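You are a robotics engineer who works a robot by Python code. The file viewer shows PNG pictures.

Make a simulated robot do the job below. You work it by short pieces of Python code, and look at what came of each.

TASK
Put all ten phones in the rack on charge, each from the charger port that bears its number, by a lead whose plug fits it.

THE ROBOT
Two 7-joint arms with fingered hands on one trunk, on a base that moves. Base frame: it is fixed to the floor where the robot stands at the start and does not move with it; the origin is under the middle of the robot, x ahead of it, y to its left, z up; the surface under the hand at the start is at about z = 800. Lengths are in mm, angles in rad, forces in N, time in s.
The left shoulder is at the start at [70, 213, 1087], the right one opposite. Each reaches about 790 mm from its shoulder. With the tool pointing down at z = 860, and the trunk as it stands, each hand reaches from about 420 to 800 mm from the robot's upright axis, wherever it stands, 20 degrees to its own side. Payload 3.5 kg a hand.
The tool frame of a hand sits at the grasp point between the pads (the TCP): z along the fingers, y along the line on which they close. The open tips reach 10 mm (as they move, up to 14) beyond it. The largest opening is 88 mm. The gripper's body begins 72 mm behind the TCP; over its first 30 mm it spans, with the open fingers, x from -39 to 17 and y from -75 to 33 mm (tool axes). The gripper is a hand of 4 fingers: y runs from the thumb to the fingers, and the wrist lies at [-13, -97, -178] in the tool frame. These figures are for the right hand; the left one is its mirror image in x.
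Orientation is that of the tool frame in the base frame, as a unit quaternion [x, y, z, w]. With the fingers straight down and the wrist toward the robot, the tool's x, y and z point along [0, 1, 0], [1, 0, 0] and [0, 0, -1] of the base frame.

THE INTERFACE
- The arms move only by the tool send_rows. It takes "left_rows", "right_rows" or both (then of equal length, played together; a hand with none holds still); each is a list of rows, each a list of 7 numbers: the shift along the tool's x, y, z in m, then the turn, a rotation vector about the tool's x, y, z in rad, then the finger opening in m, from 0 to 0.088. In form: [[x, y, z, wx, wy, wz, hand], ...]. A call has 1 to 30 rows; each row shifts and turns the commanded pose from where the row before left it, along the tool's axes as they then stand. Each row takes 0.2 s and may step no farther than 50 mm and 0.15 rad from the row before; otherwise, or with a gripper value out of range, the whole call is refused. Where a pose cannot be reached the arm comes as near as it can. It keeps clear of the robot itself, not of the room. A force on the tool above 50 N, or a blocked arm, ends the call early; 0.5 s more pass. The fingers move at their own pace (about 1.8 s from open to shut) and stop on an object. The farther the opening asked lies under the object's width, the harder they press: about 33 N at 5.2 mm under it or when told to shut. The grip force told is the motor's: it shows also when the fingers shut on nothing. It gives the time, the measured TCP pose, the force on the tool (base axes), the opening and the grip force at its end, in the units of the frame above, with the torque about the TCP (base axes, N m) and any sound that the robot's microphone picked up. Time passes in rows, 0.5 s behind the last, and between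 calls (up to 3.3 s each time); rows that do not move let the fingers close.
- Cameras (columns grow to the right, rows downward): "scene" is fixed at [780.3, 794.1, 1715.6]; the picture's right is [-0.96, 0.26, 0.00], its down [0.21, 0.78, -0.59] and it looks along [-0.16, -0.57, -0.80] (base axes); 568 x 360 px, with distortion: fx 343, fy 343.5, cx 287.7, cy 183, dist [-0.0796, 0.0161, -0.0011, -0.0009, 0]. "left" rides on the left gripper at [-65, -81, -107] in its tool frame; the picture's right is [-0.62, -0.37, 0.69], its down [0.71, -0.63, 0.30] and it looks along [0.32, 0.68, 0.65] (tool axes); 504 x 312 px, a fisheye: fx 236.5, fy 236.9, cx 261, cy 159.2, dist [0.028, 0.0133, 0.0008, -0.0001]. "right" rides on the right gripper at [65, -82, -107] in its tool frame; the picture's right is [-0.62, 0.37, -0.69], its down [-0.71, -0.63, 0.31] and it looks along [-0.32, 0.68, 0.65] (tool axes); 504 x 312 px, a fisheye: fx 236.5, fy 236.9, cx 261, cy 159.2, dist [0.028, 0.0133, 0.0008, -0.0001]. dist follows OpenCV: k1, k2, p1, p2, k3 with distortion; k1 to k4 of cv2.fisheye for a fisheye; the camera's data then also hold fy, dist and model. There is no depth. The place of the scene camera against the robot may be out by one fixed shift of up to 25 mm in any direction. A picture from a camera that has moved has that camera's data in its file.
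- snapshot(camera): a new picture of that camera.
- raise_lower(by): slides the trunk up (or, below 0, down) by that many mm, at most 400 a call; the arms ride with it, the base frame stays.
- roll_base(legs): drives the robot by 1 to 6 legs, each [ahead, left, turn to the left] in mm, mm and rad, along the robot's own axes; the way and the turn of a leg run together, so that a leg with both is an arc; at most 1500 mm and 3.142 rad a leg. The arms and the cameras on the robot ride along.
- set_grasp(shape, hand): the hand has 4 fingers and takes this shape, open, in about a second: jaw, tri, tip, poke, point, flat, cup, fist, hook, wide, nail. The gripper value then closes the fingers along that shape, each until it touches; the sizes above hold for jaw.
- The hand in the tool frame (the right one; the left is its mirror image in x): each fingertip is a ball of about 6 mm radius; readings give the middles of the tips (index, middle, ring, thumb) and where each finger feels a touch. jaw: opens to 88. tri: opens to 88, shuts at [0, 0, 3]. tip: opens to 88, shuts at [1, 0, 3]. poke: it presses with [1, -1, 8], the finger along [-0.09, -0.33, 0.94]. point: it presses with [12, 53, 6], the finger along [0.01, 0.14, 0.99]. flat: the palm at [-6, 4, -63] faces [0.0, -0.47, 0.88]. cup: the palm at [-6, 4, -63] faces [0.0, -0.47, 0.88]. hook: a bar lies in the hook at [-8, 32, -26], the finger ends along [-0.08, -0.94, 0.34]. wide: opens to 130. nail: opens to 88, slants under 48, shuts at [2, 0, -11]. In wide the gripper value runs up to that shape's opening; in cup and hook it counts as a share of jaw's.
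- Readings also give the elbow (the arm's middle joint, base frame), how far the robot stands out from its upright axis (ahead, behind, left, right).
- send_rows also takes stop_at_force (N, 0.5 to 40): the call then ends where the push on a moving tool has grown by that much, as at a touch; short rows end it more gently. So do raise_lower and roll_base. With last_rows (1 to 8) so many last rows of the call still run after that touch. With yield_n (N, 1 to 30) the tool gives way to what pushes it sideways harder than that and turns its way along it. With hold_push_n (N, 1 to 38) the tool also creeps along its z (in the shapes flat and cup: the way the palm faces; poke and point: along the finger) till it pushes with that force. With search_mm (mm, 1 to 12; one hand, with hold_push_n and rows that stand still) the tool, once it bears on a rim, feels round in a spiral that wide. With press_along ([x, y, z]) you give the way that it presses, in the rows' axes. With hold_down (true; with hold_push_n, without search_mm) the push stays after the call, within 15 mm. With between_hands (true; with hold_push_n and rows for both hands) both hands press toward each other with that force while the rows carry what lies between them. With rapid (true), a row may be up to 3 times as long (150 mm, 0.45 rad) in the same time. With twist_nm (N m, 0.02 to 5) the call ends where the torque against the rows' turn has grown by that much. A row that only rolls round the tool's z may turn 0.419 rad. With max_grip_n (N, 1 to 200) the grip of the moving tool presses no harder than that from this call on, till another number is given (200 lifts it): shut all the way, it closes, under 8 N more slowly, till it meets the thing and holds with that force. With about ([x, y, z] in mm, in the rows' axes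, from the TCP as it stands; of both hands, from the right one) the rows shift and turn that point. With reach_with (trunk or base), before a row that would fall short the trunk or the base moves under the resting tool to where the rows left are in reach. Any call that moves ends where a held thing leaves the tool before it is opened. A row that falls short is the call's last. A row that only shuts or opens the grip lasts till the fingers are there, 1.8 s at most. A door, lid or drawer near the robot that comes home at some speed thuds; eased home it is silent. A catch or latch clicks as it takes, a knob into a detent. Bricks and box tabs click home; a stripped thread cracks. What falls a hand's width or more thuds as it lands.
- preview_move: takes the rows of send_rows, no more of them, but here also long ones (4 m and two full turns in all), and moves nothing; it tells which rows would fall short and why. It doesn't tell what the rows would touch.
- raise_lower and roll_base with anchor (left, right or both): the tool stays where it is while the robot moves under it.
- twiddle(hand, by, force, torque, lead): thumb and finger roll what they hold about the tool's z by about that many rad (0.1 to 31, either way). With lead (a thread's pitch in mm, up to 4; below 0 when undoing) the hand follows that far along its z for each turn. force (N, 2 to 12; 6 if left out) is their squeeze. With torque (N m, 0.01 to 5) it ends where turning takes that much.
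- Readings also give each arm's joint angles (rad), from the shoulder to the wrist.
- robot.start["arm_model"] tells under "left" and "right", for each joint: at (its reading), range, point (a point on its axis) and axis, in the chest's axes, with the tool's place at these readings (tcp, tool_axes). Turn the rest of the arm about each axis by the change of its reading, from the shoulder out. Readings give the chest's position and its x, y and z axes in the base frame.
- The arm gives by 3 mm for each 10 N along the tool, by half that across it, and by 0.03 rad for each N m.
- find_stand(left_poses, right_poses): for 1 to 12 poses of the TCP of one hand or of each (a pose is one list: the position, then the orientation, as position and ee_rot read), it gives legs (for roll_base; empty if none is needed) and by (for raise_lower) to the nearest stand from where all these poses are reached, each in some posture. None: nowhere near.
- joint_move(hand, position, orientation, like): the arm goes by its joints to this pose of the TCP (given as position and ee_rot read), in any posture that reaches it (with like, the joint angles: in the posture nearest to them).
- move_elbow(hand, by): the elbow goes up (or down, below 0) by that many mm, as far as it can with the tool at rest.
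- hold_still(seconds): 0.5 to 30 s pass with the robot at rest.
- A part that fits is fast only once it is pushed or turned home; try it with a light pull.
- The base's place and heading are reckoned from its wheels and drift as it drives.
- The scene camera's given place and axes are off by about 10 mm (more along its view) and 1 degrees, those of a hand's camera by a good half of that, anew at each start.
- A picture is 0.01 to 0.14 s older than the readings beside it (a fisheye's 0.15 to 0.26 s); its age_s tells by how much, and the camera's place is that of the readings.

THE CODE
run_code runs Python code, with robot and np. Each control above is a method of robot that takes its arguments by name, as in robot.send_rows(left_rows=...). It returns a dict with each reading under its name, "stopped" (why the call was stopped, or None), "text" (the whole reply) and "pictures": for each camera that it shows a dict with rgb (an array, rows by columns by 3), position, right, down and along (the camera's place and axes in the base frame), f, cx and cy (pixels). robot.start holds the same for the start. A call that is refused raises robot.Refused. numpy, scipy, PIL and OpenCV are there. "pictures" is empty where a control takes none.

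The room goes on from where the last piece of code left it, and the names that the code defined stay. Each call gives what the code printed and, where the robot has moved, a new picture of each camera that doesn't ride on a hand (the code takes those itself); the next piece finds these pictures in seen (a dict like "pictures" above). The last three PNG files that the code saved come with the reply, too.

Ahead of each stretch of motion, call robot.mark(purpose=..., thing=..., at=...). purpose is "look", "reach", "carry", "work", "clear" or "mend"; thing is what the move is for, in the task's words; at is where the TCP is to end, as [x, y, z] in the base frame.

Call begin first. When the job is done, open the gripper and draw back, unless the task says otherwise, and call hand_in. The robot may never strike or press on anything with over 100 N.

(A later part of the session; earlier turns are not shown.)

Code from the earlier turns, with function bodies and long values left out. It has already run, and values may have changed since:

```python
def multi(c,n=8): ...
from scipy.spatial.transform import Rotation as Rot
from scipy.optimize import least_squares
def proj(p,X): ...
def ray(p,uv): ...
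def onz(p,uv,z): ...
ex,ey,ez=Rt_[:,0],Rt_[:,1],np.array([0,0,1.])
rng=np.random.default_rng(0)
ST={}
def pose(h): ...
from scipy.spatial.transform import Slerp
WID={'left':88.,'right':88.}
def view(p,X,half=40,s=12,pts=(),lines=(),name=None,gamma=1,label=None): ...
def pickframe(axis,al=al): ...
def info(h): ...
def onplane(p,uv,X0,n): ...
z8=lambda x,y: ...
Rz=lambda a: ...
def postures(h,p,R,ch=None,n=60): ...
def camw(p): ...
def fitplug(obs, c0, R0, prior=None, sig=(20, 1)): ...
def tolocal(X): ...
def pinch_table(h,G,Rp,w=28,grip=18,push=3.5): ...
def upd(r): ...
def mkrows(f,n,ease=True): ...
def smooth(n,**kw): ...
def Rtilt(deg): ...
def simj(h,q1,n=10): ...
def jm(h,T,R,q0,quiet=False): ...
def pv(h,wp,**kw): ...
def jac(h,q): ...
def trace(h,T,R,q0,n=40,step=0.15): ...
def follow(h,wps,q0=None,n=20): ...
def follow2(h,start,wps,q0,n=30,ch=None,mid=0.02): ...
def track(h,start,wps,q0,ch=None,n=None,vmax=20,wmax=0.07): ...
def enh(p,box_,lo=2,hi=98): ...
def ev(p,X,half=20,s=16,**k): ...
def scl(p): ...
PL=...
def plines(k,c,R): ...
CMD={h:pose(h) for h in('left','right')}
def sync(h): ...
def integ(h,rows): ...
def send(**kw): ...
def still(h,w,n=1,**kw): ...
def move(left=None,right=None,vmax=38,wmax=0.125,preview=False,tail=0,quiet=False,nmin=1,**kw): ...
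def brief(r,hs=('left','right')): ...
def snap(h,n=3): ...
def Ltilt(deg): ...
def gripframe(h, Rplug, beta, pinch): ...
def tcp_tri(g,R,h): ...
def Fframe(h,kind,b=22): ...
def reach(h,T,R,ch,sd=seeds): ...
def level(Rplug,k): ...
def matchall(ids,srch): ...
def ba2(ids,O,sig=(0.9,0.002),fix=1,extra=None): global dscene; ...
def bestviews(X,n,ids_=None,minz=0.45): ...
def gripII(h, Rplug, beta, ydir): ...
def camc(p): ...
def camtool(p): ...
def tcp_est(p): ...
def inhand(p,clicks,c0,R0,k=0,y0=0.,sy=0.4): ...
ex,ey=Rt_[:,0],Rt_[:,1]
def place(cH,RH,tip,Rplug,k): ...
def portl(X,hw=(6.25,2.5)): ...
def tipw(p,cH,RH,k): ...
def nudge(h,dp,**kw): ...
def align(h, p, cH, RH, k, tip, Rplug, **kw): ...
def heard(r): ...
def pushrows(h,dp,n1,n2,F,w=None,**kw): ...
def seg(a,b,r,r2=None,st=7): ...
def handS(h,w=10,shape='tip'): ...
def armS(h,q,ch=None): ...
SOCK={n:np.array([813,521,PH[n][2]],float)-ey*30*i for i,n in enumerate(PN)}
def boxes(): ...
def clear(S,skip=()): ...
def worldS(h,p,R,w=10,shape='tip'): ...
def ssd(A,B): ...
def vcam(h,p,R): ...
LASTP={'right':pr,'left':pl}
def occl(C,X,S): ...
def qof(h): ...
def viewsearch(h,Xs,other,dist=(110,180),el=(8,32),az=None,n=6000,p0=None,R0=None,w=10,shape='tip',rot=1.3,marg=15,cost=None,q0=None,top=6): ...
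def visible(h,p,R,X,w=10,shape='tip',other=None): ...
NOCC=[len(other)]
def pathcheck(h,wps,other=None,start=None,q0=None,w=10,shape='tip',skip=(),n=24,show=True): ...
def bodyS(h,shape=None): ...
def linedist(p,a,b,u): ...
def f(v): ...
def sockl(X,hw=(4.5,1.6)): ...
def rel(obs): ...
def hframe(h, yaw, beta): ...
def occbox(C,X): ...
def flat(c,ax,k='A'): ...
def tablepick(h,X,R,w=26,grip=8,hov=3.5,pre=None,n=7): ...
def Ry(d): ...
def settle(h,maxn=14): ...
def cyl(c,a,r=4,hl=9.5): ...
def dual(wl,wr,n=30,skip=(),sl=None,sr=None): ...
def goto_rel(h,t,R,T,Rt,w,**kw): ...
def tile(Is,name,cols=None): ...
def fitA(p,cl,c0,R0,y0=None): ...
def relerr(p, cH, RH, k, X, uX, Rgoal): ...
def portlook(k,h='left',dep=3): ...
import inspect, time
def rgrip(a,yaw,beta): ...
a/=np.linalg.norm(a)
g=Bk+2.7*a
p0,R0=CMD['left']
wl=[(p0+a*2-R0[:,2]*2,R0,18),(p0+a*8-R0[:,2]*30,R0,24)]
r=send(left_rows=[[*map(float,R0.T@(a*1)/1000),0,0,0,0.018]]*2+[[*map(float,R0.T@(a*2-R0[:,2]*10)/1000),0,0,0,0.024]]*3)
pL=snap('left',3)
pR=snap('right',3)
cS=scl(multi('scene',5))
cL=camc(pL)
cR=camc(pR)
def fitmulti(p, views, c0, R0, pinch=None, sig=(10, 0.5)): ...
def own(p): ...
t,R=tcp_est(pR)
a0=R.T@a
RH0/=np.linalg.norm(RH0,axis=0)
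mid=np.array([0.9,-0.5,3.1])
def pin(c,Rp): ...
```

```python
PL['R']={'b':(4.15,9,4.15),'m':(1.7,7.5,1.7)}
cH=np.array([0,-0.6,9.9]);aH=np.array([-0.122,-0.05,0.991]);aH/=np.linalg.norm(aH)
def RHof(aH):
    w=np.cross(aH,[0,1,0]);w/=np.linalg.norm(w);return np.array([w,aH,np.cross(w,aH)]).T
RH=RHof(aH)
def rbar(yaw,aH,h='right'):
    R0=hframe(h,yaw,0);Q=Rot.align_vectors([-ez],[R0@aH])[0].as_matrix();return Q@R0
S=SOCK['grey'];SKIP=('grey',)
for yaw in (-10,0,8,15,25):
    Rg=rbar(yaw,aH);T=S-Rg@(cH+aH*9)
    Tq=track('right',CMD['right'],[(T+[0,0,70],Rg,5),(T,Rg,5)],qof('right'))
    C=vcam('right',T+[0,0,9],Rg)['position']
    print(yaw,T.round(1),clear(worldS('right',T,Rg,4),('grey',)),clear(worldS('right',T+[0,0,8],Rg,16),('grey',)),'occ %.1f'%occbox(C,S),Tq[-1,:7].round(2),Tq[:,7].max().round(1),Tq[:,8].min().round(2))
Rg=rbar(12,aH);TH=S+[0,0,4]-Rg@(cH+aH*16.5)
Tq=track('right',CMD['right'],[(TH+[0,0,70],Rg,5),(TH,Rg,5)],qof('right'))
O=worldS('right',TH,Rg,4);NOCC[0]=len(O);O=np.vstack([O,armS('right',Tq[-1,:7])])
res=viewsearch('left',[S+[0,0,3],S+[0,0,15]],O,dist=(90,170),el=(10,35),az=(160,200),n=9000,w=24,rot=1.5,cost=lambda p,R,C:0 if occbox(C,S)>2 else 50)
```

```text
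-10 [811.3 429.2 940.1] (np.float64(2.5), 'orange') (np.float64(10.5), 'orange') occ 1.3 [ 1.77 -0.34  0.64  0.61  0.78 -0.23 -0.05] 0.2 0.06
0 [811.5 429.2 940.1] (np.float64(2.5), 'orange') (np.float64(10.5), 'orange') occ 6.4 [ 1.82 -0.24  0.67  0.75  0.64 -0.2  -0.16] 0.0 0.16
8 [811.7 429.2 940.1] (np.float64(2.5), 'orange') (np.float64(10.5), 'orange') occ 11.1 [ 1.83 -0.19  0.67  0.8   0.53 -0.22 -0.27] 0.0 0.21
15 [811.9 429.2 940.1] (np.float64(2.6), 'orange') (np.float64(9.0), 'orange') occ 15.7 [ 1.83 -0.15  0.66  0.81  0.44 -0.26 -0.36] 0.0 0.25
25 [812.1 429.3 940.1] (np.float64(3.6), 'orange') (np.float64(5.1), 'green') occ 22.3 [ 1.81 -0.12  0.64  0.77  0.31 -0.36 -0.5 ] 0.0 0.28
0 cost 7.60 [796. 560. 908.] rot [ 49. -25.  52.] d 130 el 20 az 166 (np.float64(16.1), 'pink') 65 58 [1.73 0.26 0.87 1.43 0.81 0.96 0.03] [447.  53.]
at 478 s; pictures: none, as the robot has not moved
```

```python
def vs2(h,X,Xs,O,w=24,dist=(100,200),el=(10,35),az=(165,195),n=20000,marg=18,top=6,maxoff=50,skip=()):
    p0,R0=CMD[h];ct=camtool(LASTP[h]);cp=ct['position'];al=ct['along'];out=[];q0=qof(h)
    global SKIP;SKIP=skip
    for i in range(n):
        e=np.radians(rng.uniform(*el));a_=np.radians(rng.uniform(*az));d=rng.uniform(*dist)
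        u=np.array([np.cos(e)*np.cos(a_),np.cos(e)*np.sin(a_),np.sin(e)]);C=X+d*u
        v=rng.normal(size=3);Rr=Rot.from_rotvec(v/np.linalg.norm(v)*1.7*rng.uniform()**.5).as_matrix()@R0
        if (Rr@al)@(-u)<np.cos(np.radians(maxoff)): continue
        p=C-Rr@cp
        if p[2]<840: continue
        uv=proj(vcam(h,p,Rr),X)
        if not(40<uv[0]<465 and 25<uv[1]<290): continue
        out.append((np.linalg.norm(p-p0)/150+Rot.from_matrix(Rr@R0.T).magnitude()*2+d/40,p,Rr,d,np.degrees(e),np.degrees(a_),C))
    out.sort(key=lambda o:o[0]);res=[]
    for o in out:
        p,Rr=o[1:3];S_=worldS(h,p,Rr,w);c1=clear(S_)
        if c1[0]<marg or ssd(S_,O)<marg: continue
        if occbox(o[6],X)<1.5 or min(visible(h,p,Rr,x,w,'tip',O)[0] for x in Xs)<3: continue
        T=track(h,(p0,R0),[(p,Rr,w)],q0)
        if T[-1,7]>1.5 or T[:,8].min()<0.08: continue
        A=armS(h,T[-1,:7]);c3=min(clear(A)[0],ssd(A,O))
        if c3<12: continue
        res.append(o);print(len(res)-1,'cost %.2f'%o[0],p.round(),'rot',np.degrees(Rot.from_matrix(Rr@R0.T).as_rotvec()).round(),'d %.0f el %.0f az %.0f'%o[3:6],'clr %.0f %s %.0f %.0f'%(c1[0],c1[1],ssd(S_,O),c3),T[-1,:7].round(2),proj(vcam(h,p,Rr),X).round())
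        if len(res)>=top: break
    return res
t0=time.time();res=vs2('left',S,[S+[0,0,2],S+[0,0,12]],O,n=30000,skip=('grey',));print(time.time()-t0)
```

```text
0 cost 6.99 [696. 348. 900.] rot [-2.  5. -2.] d 196 el 30 az 179 clr 22 orange 50 46 [ 1.5   0.39  1.02  1.27 -0.12 -0.27 -0.33] [ 98. 117.]
1 cost 7.04 [692. 331. 913.] rot [-15.  15.  -8.] d 173 el 33 az 173 clr 21 orange 34 21 [ 1.33  0.32  1.18  1.01 -0.2  -0.62 -0.2 ] [61. 92.]
2 cost 7.22 [693. 324. 903.] rot [-16.   4.  -6.] d 185 el 24 az 177 clr 19 A3 64 16 [ 1.29  0.33  1.16  1.07 -0.32 -0.46 -0.34] [62. 99.]
3 cost 7.27 [696. 320. 928.] rot [-20.  13.  -4.] d 182 el 33 az 176 clr 21 teal 37 29 [ 1.32  0.34  1.21  1.09 -0.26 -0.49 -0.19] [ 58. 103.]
4 cost 7.30 [688. 351. 892.] rot [  6.   2. -11.] d 197 el 30 az 180 clr 21 orange 43 36 [ 1.56  0.32  0.96  1.19 -0.07 -0.42 -0.43] [ 77. 139.]
5 cost 7.31 [690. 368. 888.] rot [  9.   1. -14.] d 194 el 30 az 176 clr 18 charger 44 38 [ 1.59  0.33  0.92  1.17 -0.05 -0.47 -0.47] [ 92. 136.]
20.60098123550415
at 478 s; pictures: none, as the robot has not moved
```

```python
Rg=rbar(14,aH);TH=S+[0,0,7]-Rg@(cH+aH*16.5)
wr=[(np.array([795,445,1060.]),Slerp([0,1],Rot.from_matrix([CMD['right'][1],Rg]))(0.7).as_matrix(),0),(TH+[0,0,55],Rg,0),(TH,Rg,0)]
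pathcheck('right',wr,bodyS('left'),w=4)
robot.mark(purpose='carry',thing='barrel plug of the red lead to phone 2',at=list(map(float,TH)))
r=smooth(18,right=wr,max_grip_n=9);info('right')
pR=snap('right',5);c=own(pR);tw,Rw=tipw(pR,cH,RH,'R');print(tw-S,Rw[:,1])
def ring(X,r): th=np.linspace(0,2*np.pi,25)[:,None];return (X+r*(np.cos(th)*ex+np.sin(th)*ey),(255,255,0))
tile([ev(c,S+[0,0,8],22,20,lines=[ring(S,2)],pts=[tw]),view(c,S+[0,0,8],22,20,gamma=0.6),view(c,S,110,4)],'z.png',2)
```

```text
right rows 8 hand (np.float64(11.8), 'green', np.float64(1.0)) arm (np.float64(84.3), 'teal') other 18 ikerr 0.0 margin 0.25 [ 1.86 -0.15  0.66  0.82  0.46 -0.27 -0.34]
t 482.1 stopped=None
 right p=[811.6, 428.5, 953.3] F=[0.1, 0.0, 0.4] w=2.6 g=3.8 q=[ 1.88 -0.15  0.64  0.85  0.44 -0.27 -0.32]
   touch [[0.2, 4.1, 4.2], None, None, [0.8, -4.5, 2.7]]
  err right [-0.2 -0.7 -1.3] [-0.1  0.1  0.2]
  tips [[1.2, 7.8, 3.8], [1.2, -10.0, 2.8]] mid [810.3 429.9 950.1] touch [[0.2, 4.1, 4.2], None, None, [0.8, -4.5, 2.7]]
[ 0.335 -0.494  5.622] [-0.003 -0.    -1.   ]
at 482 s; pictures: scene, z.png
```

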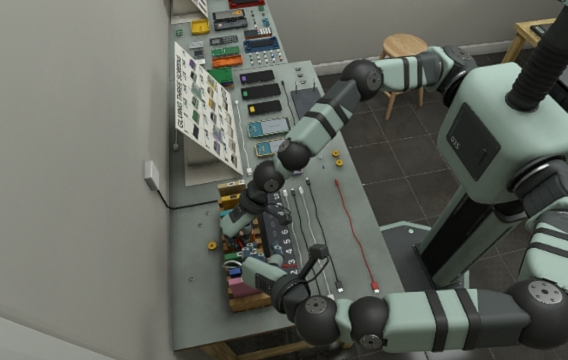

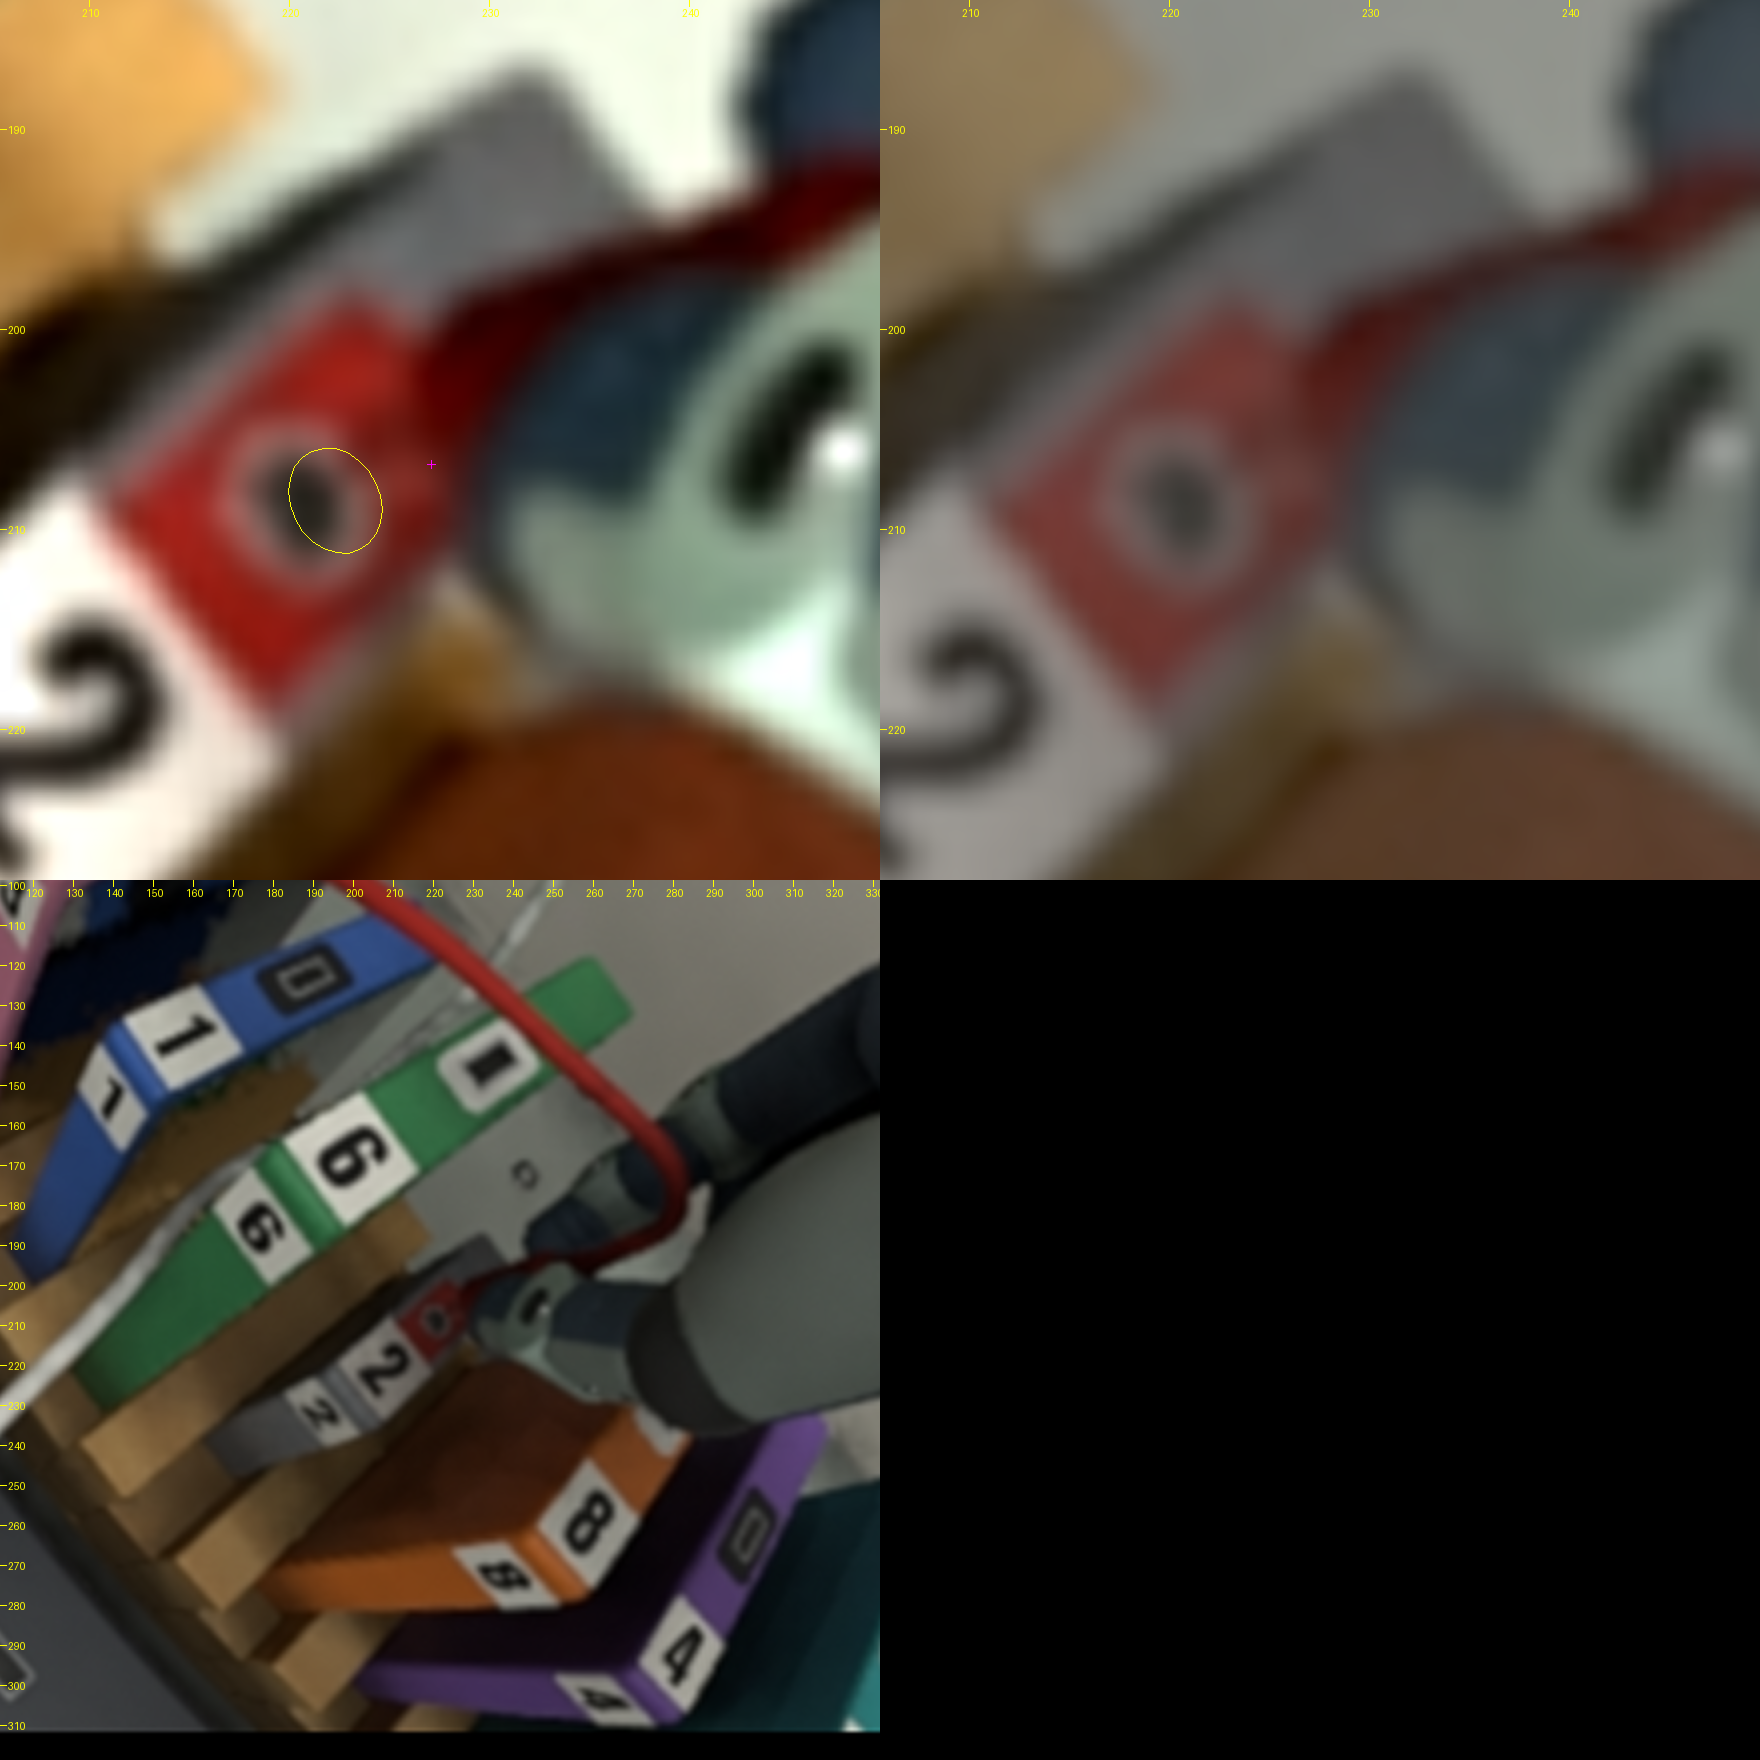

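```python
pR2=snap('right',10);c=own(pR2)
def chan(p,k,X,half,s,lo=2,hi=70,**kw):
    im=np.asarray(p['rgb'],float);g=im@np.array(k,float);uv=proj(p,np.array(X,float)) if len(X)==3 else np.array(X)
    x0,y0=[int(v-half) for v in uv];sub=g[y0:y0+2*half,x0:x0+2*half];l,h_=np.percentile(sub,[lo,hi]);q=dict(p);q['rgb']=np.repeat(np.clip((g-l)/(h_-l)*255,0,255)[:,:,None],3,2);return view(q,X,half,s,**kw)
tile([chan(c,(0,.5,.5),(226,206),11,40),chan(c,(1,0,0),(226,206),11,40,hi=90),view(c,(226,206),11,40,gamma=0.5),view(camc(snap('left',4)),S+[0,0,10],20,22,gamma=0.7,pts=[S])],'z.png',2)
print(ST['right_grip_force'])
```

```text
3.8
at 482 s; pictures: z.png
```

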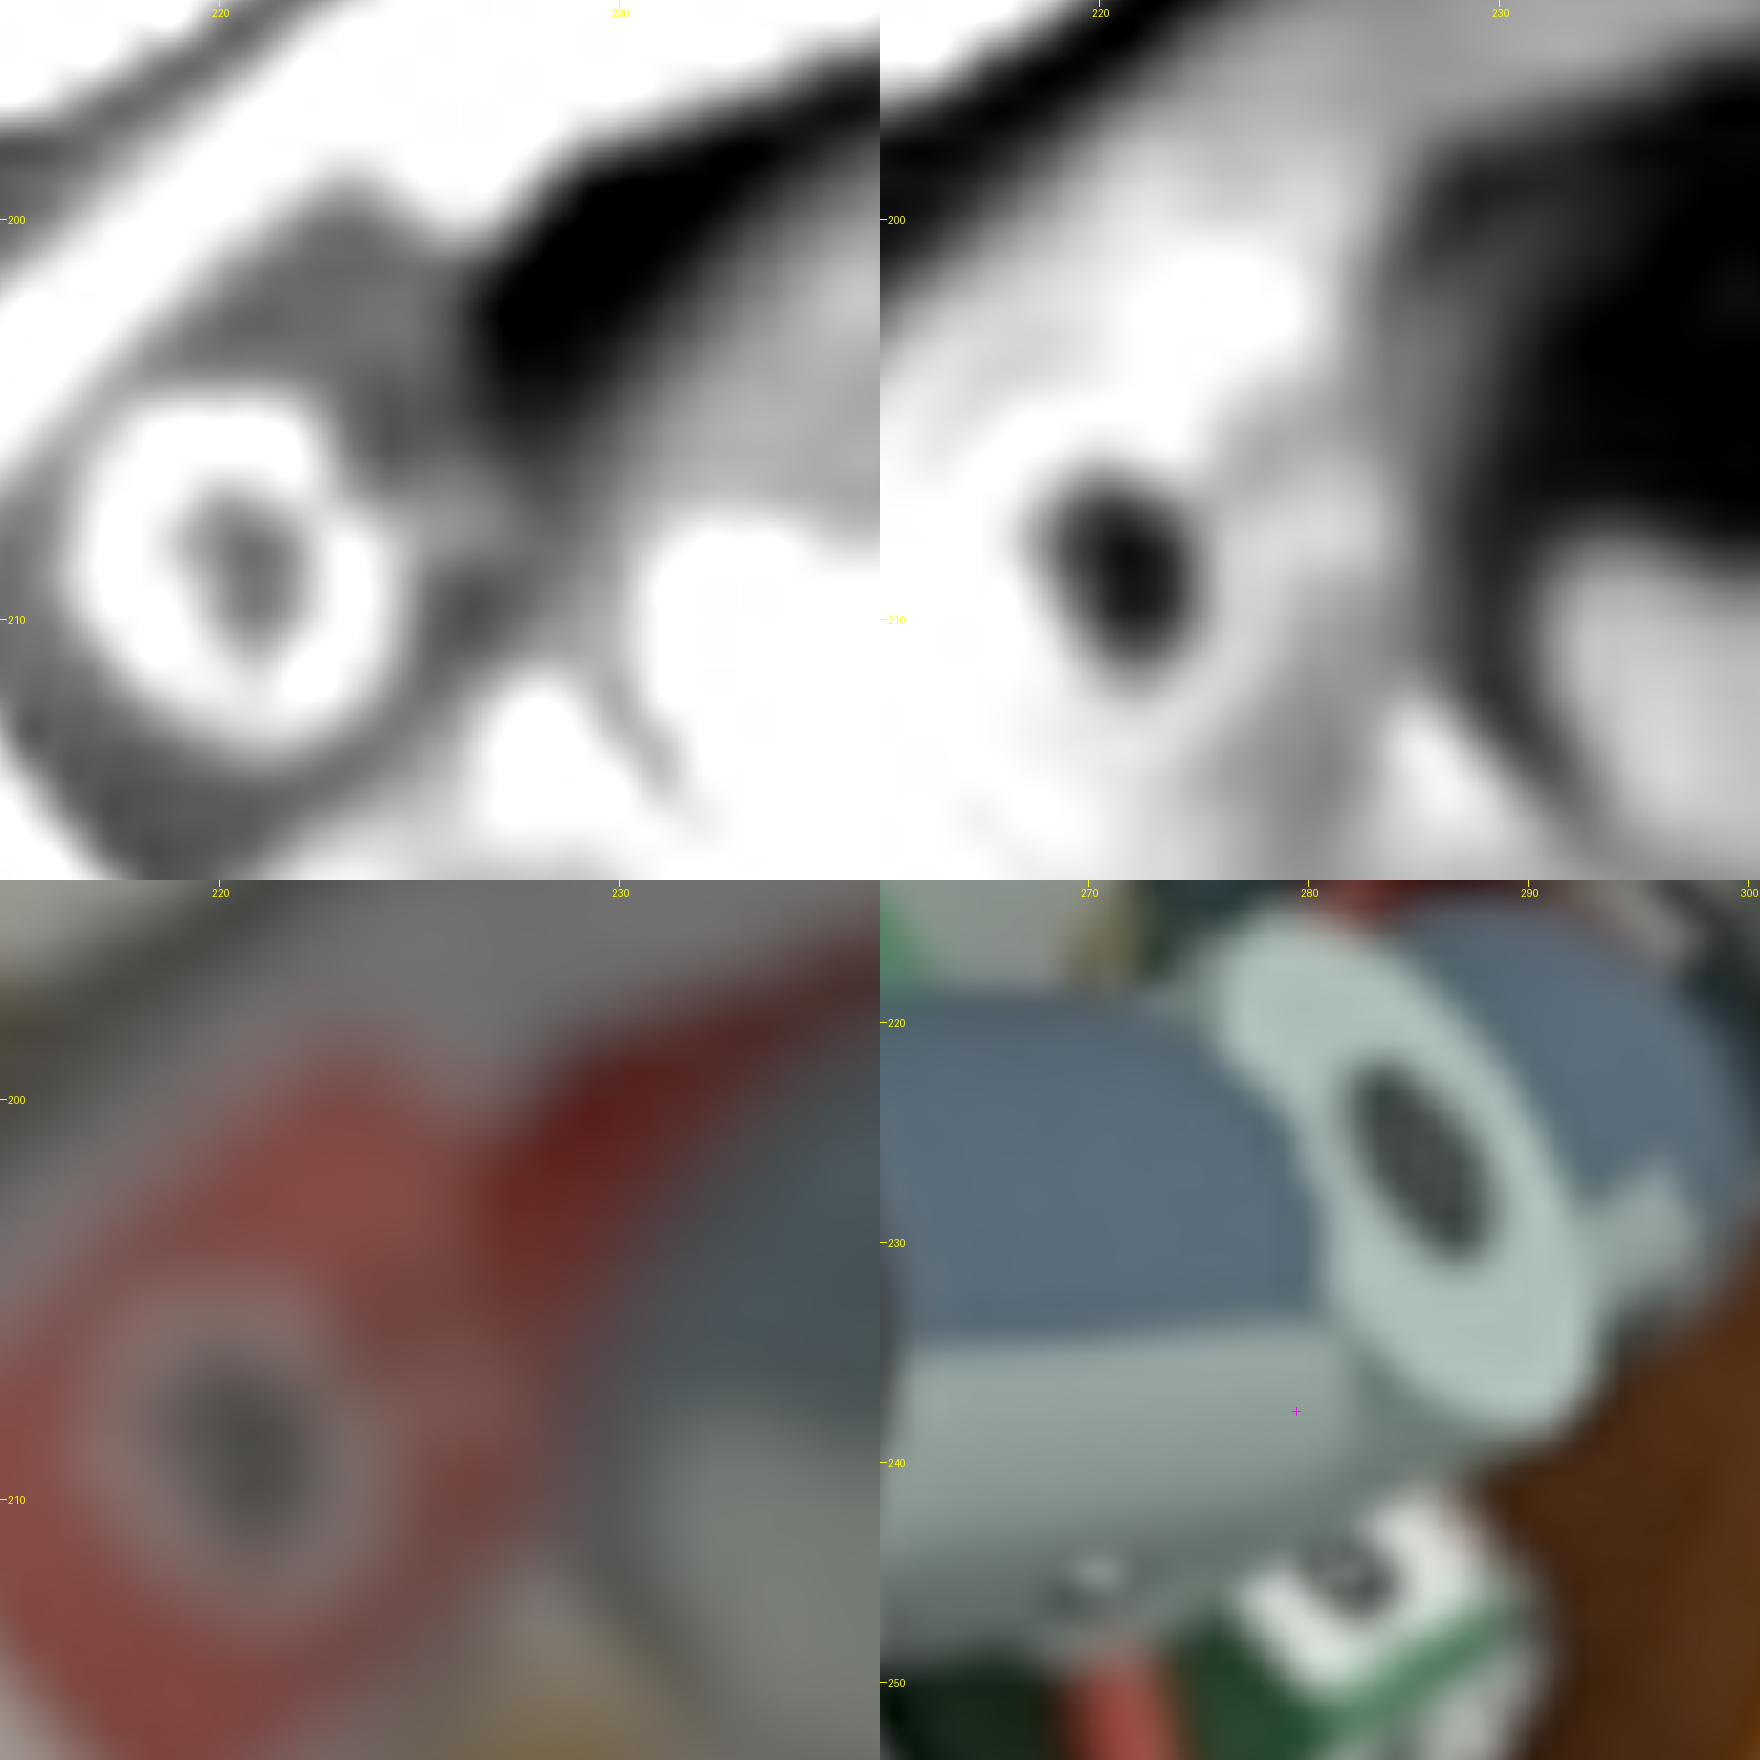

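```python
def tipoff(p,uT,uS,ltip,zS):
    # tip (on its ray, nearest to its in-hand place) and socket (on its ray at height zS), both from the hand's own camera
    t,R=tcp_est(p);c=own(p);r=ray(c,uT);X=t+R@ltip;Tw=c['position']+r*((X-c['position'])@r);Sw=onz(c,uS,zS)
    print('tip',Tw.round(1),'in hand',(R.T@(Tw-t)).round(1),'sock',Sw.round(1),'tip-sock',(Tw-Sw).round(1));return Tw,Sw
ltip=cH+aH*16.5
Tw,Sw=tipoff(pR2,(224.8,207.2),(220.6,208.4),ltip,S[2])
robot.mark(purpose='work',thing='barrel plug into phone 2',at=list(map(float,S+[0,0,19])))
r=nudge('right',np.r_[(Sw-Tw)[:2],-2.5],nmin=3,tail=2,max_grip_n=13);info('right')
pR3=snap('right',8);c=own(pR3)
tile([chan(c,(0,.5,.5),(226,206),11,40),view(c,(226,206),11,40,gamma=0.5)],'z.png',2)
```

```text
tip [810.7 430.7 926. ] in hand [-1.1 -2.4 27.3] sock [810.4 431.4 921.3] tip-sock [ 0.3 -0.7  4.7]
t 483.2 stopped=None
 right p=[812.2, 428.3, 950.6] F=[0.41, -0.04, 0.08] w=3.1 g=6.6 q=[ 1.88 -0.15  0.64  0.86  0.44 -0.26 -0.32]
   touch [[0.1, 3.6, 2.9], None, None, [0.3, -5.2, 3.5]]
  err right [ 0.6 -1.6 -1.5] [0.1 0.1 0.2]
  tips [[0.3, 7.0, 3.5], [1.2, -10.0, 2.8]] mid [810.6 429.1 947.5] touch [[0.1, 3.6, 2.9], None, None, [0.3, -5.2, 3.5]]
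at 483 s; pictures: scene, z.png
```

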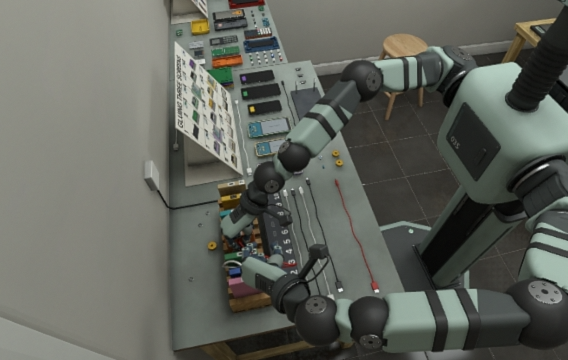

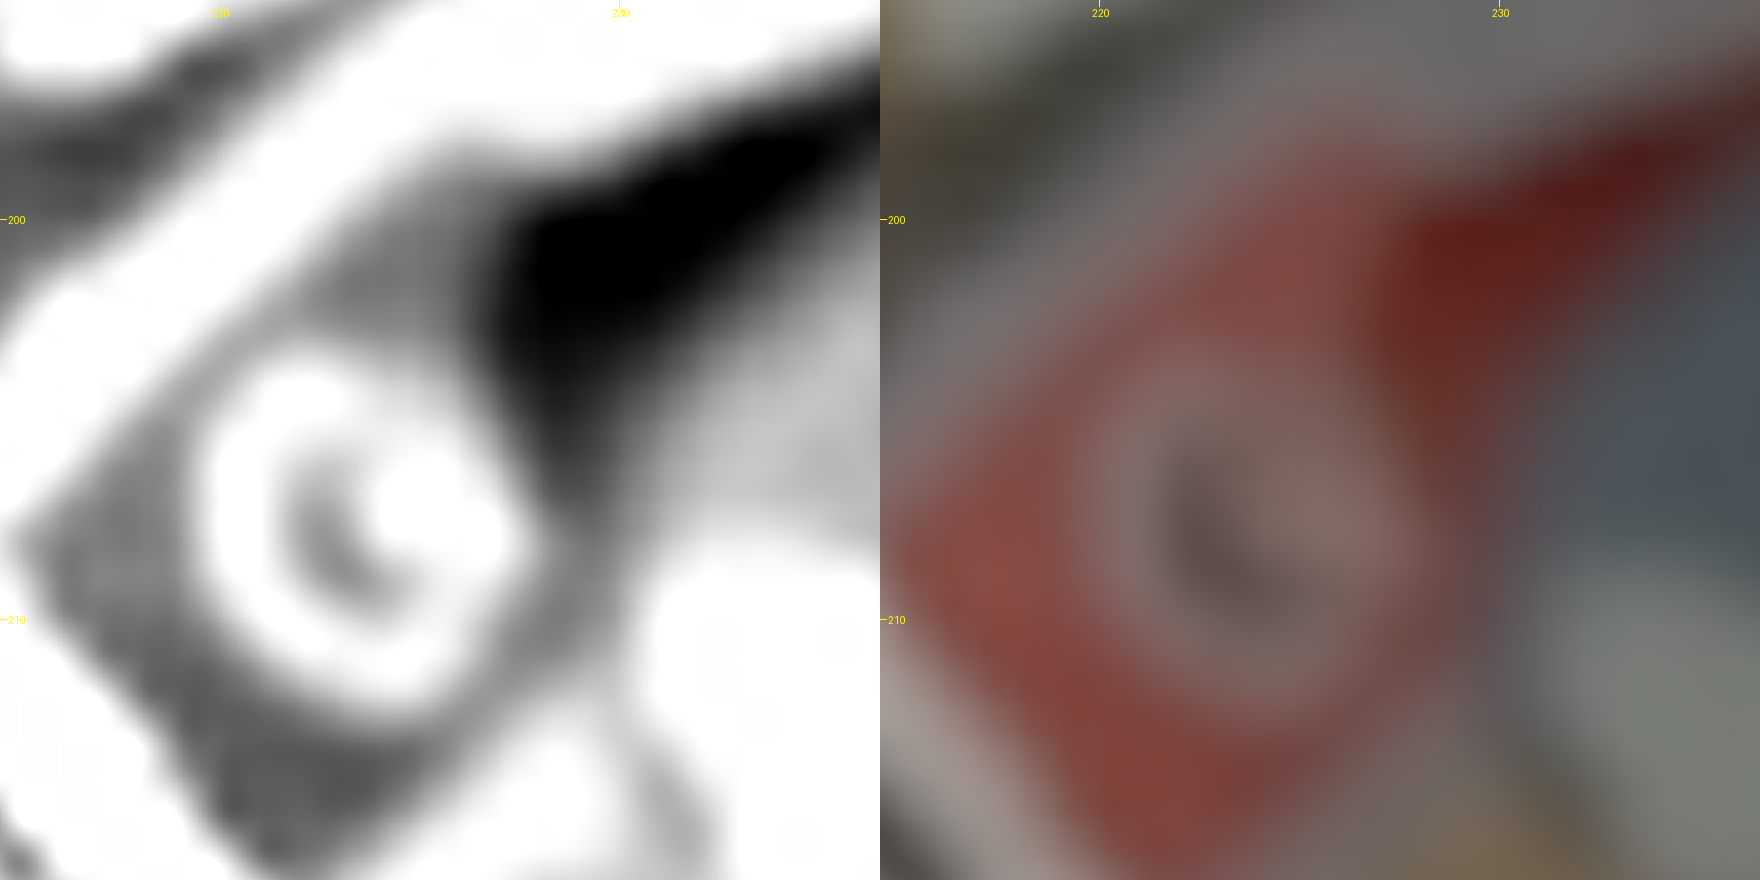

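```python
z0=pose('right')[0][2]
r=pushrows('right',[0,0,-4],4,4,5,max_grip_n=13);info('right');print('sunk',z0-pose('right')[0][2])
pR4=snap('right',5);c=own(pR4)
tile([chan(c,(0,.5,.5),(230,204),15,30),view(c,(230,204),15,30,gamma=0.5)],'z.png',2)
```

```text
t 485.0 stopped=None
 right p=[812.4, 430.3, 944.1] F=[-0.36, -0.05, 4.01] w=1.7 g=13.0 q=[ 1.86 -0.15  0.64  0.84  0.43 -0.26 -0.32]
   touch [[-0.2, 2.5, 3.3], None, None, [-2.8, -4.2, 2.3]]
  tips [[1.4, 6.6, 2.9], [-3.4, -7.6, 2.5]] mid [812.2 429.6 941.3] touch [[-0.2, 2.5, 3.3], None, None, [-2.8, -4.2, 2.3]]
sunk 6.5
at 485 s; pictures: scene, z.png
```

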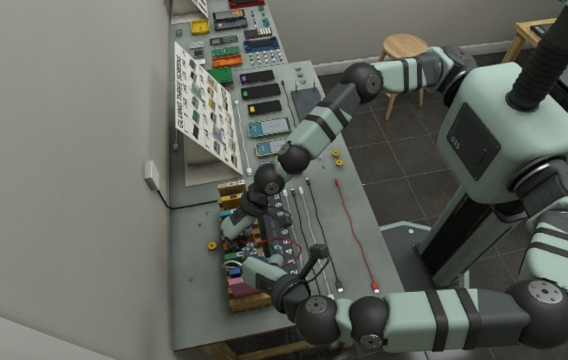

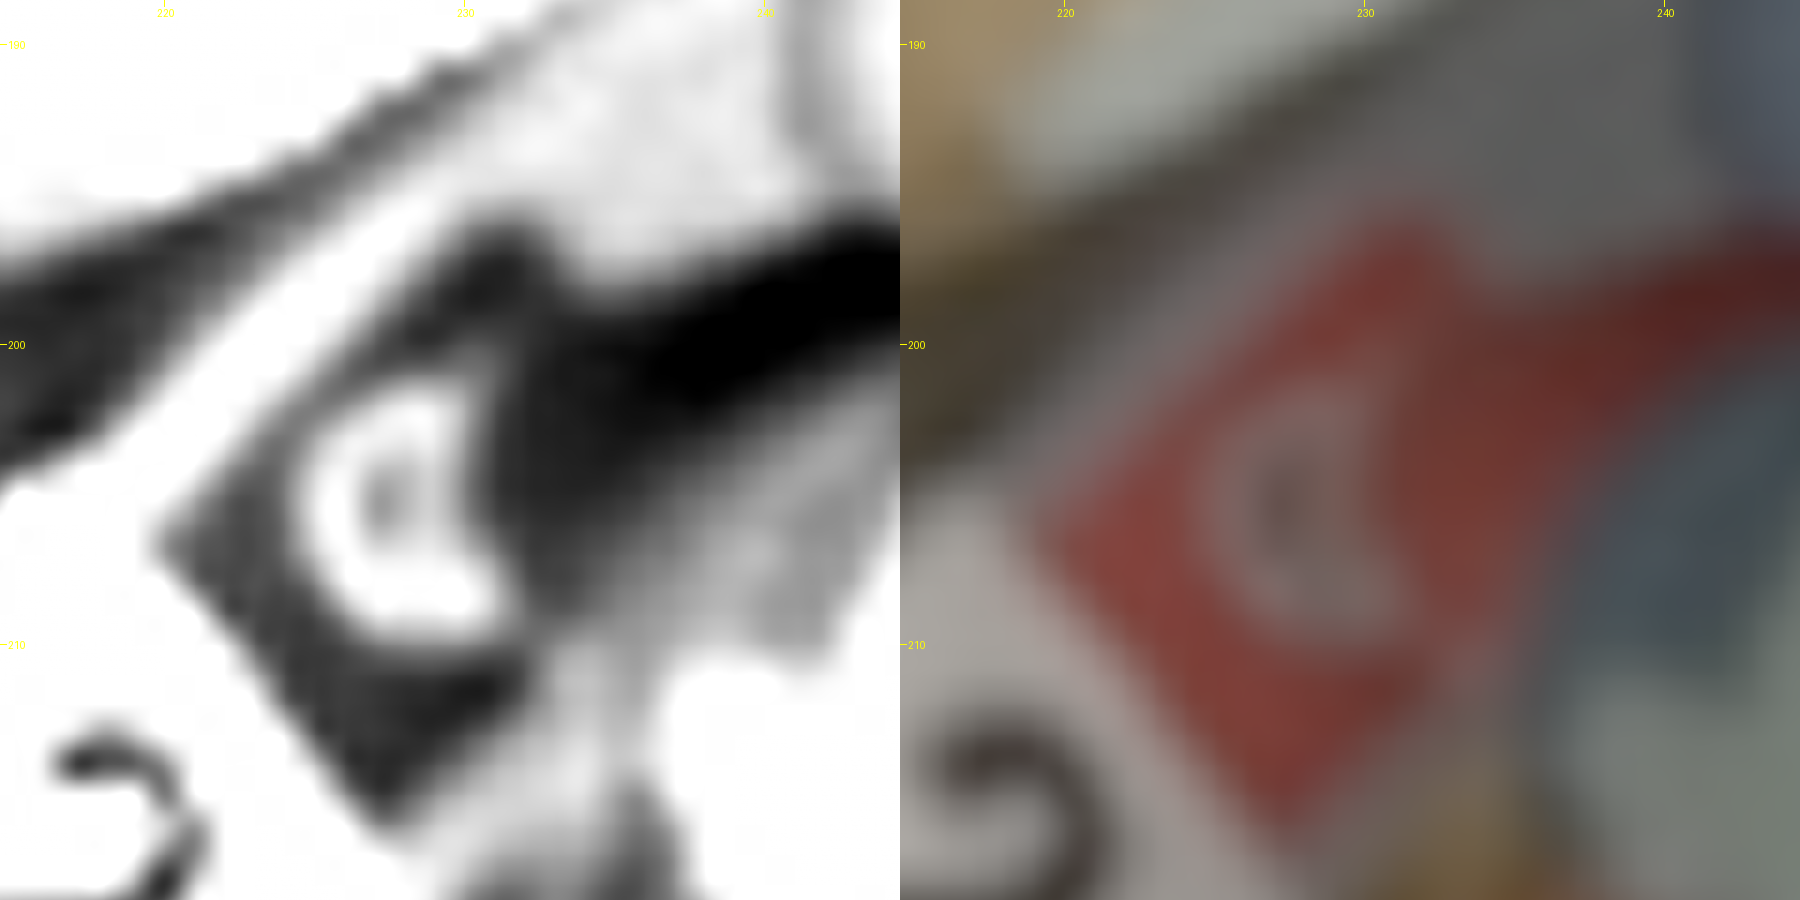

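```python
r=nudge('right',[0,0,5],nmin=2,tail=2,max_grip_n=8);sync('right');info('right')
pR5=snap('right',8);c=own(pR5)
tile([chan(c,(0,.5,.5),(228,205),13,34),view(c,(228,205),13,34,gamma=0.5),view(c,(240,200),44,10,gamma=0.6)],'z.png',2)
```

```text
t 486.0 stopped=None
 right p=[812.3, 429.1, 945.5] F=[-0.01, 0.09, -0.19] w=2.2 g=3.5 q=[ 1.87 -0.15  0.64  0.85  0.43 -0.26 -0.32]
   touch [[-0.4, 4.4, 4.0], None, None, [-1.7, -4.5, 2.8]]
  err right [-0.1 -1.2 -3.6] [ 0.1  0.3 -0.1]
  tips [[1.2, 7.1, 3.6], [-1.9, -9.0, 1.7]] mid [811.5 428.9 942.8] touch [[-0.4, 4.4, 4.0], None, None, [-1.7, -4.5, 2.8]]
at 486 s; pictures: scene, z.png
```

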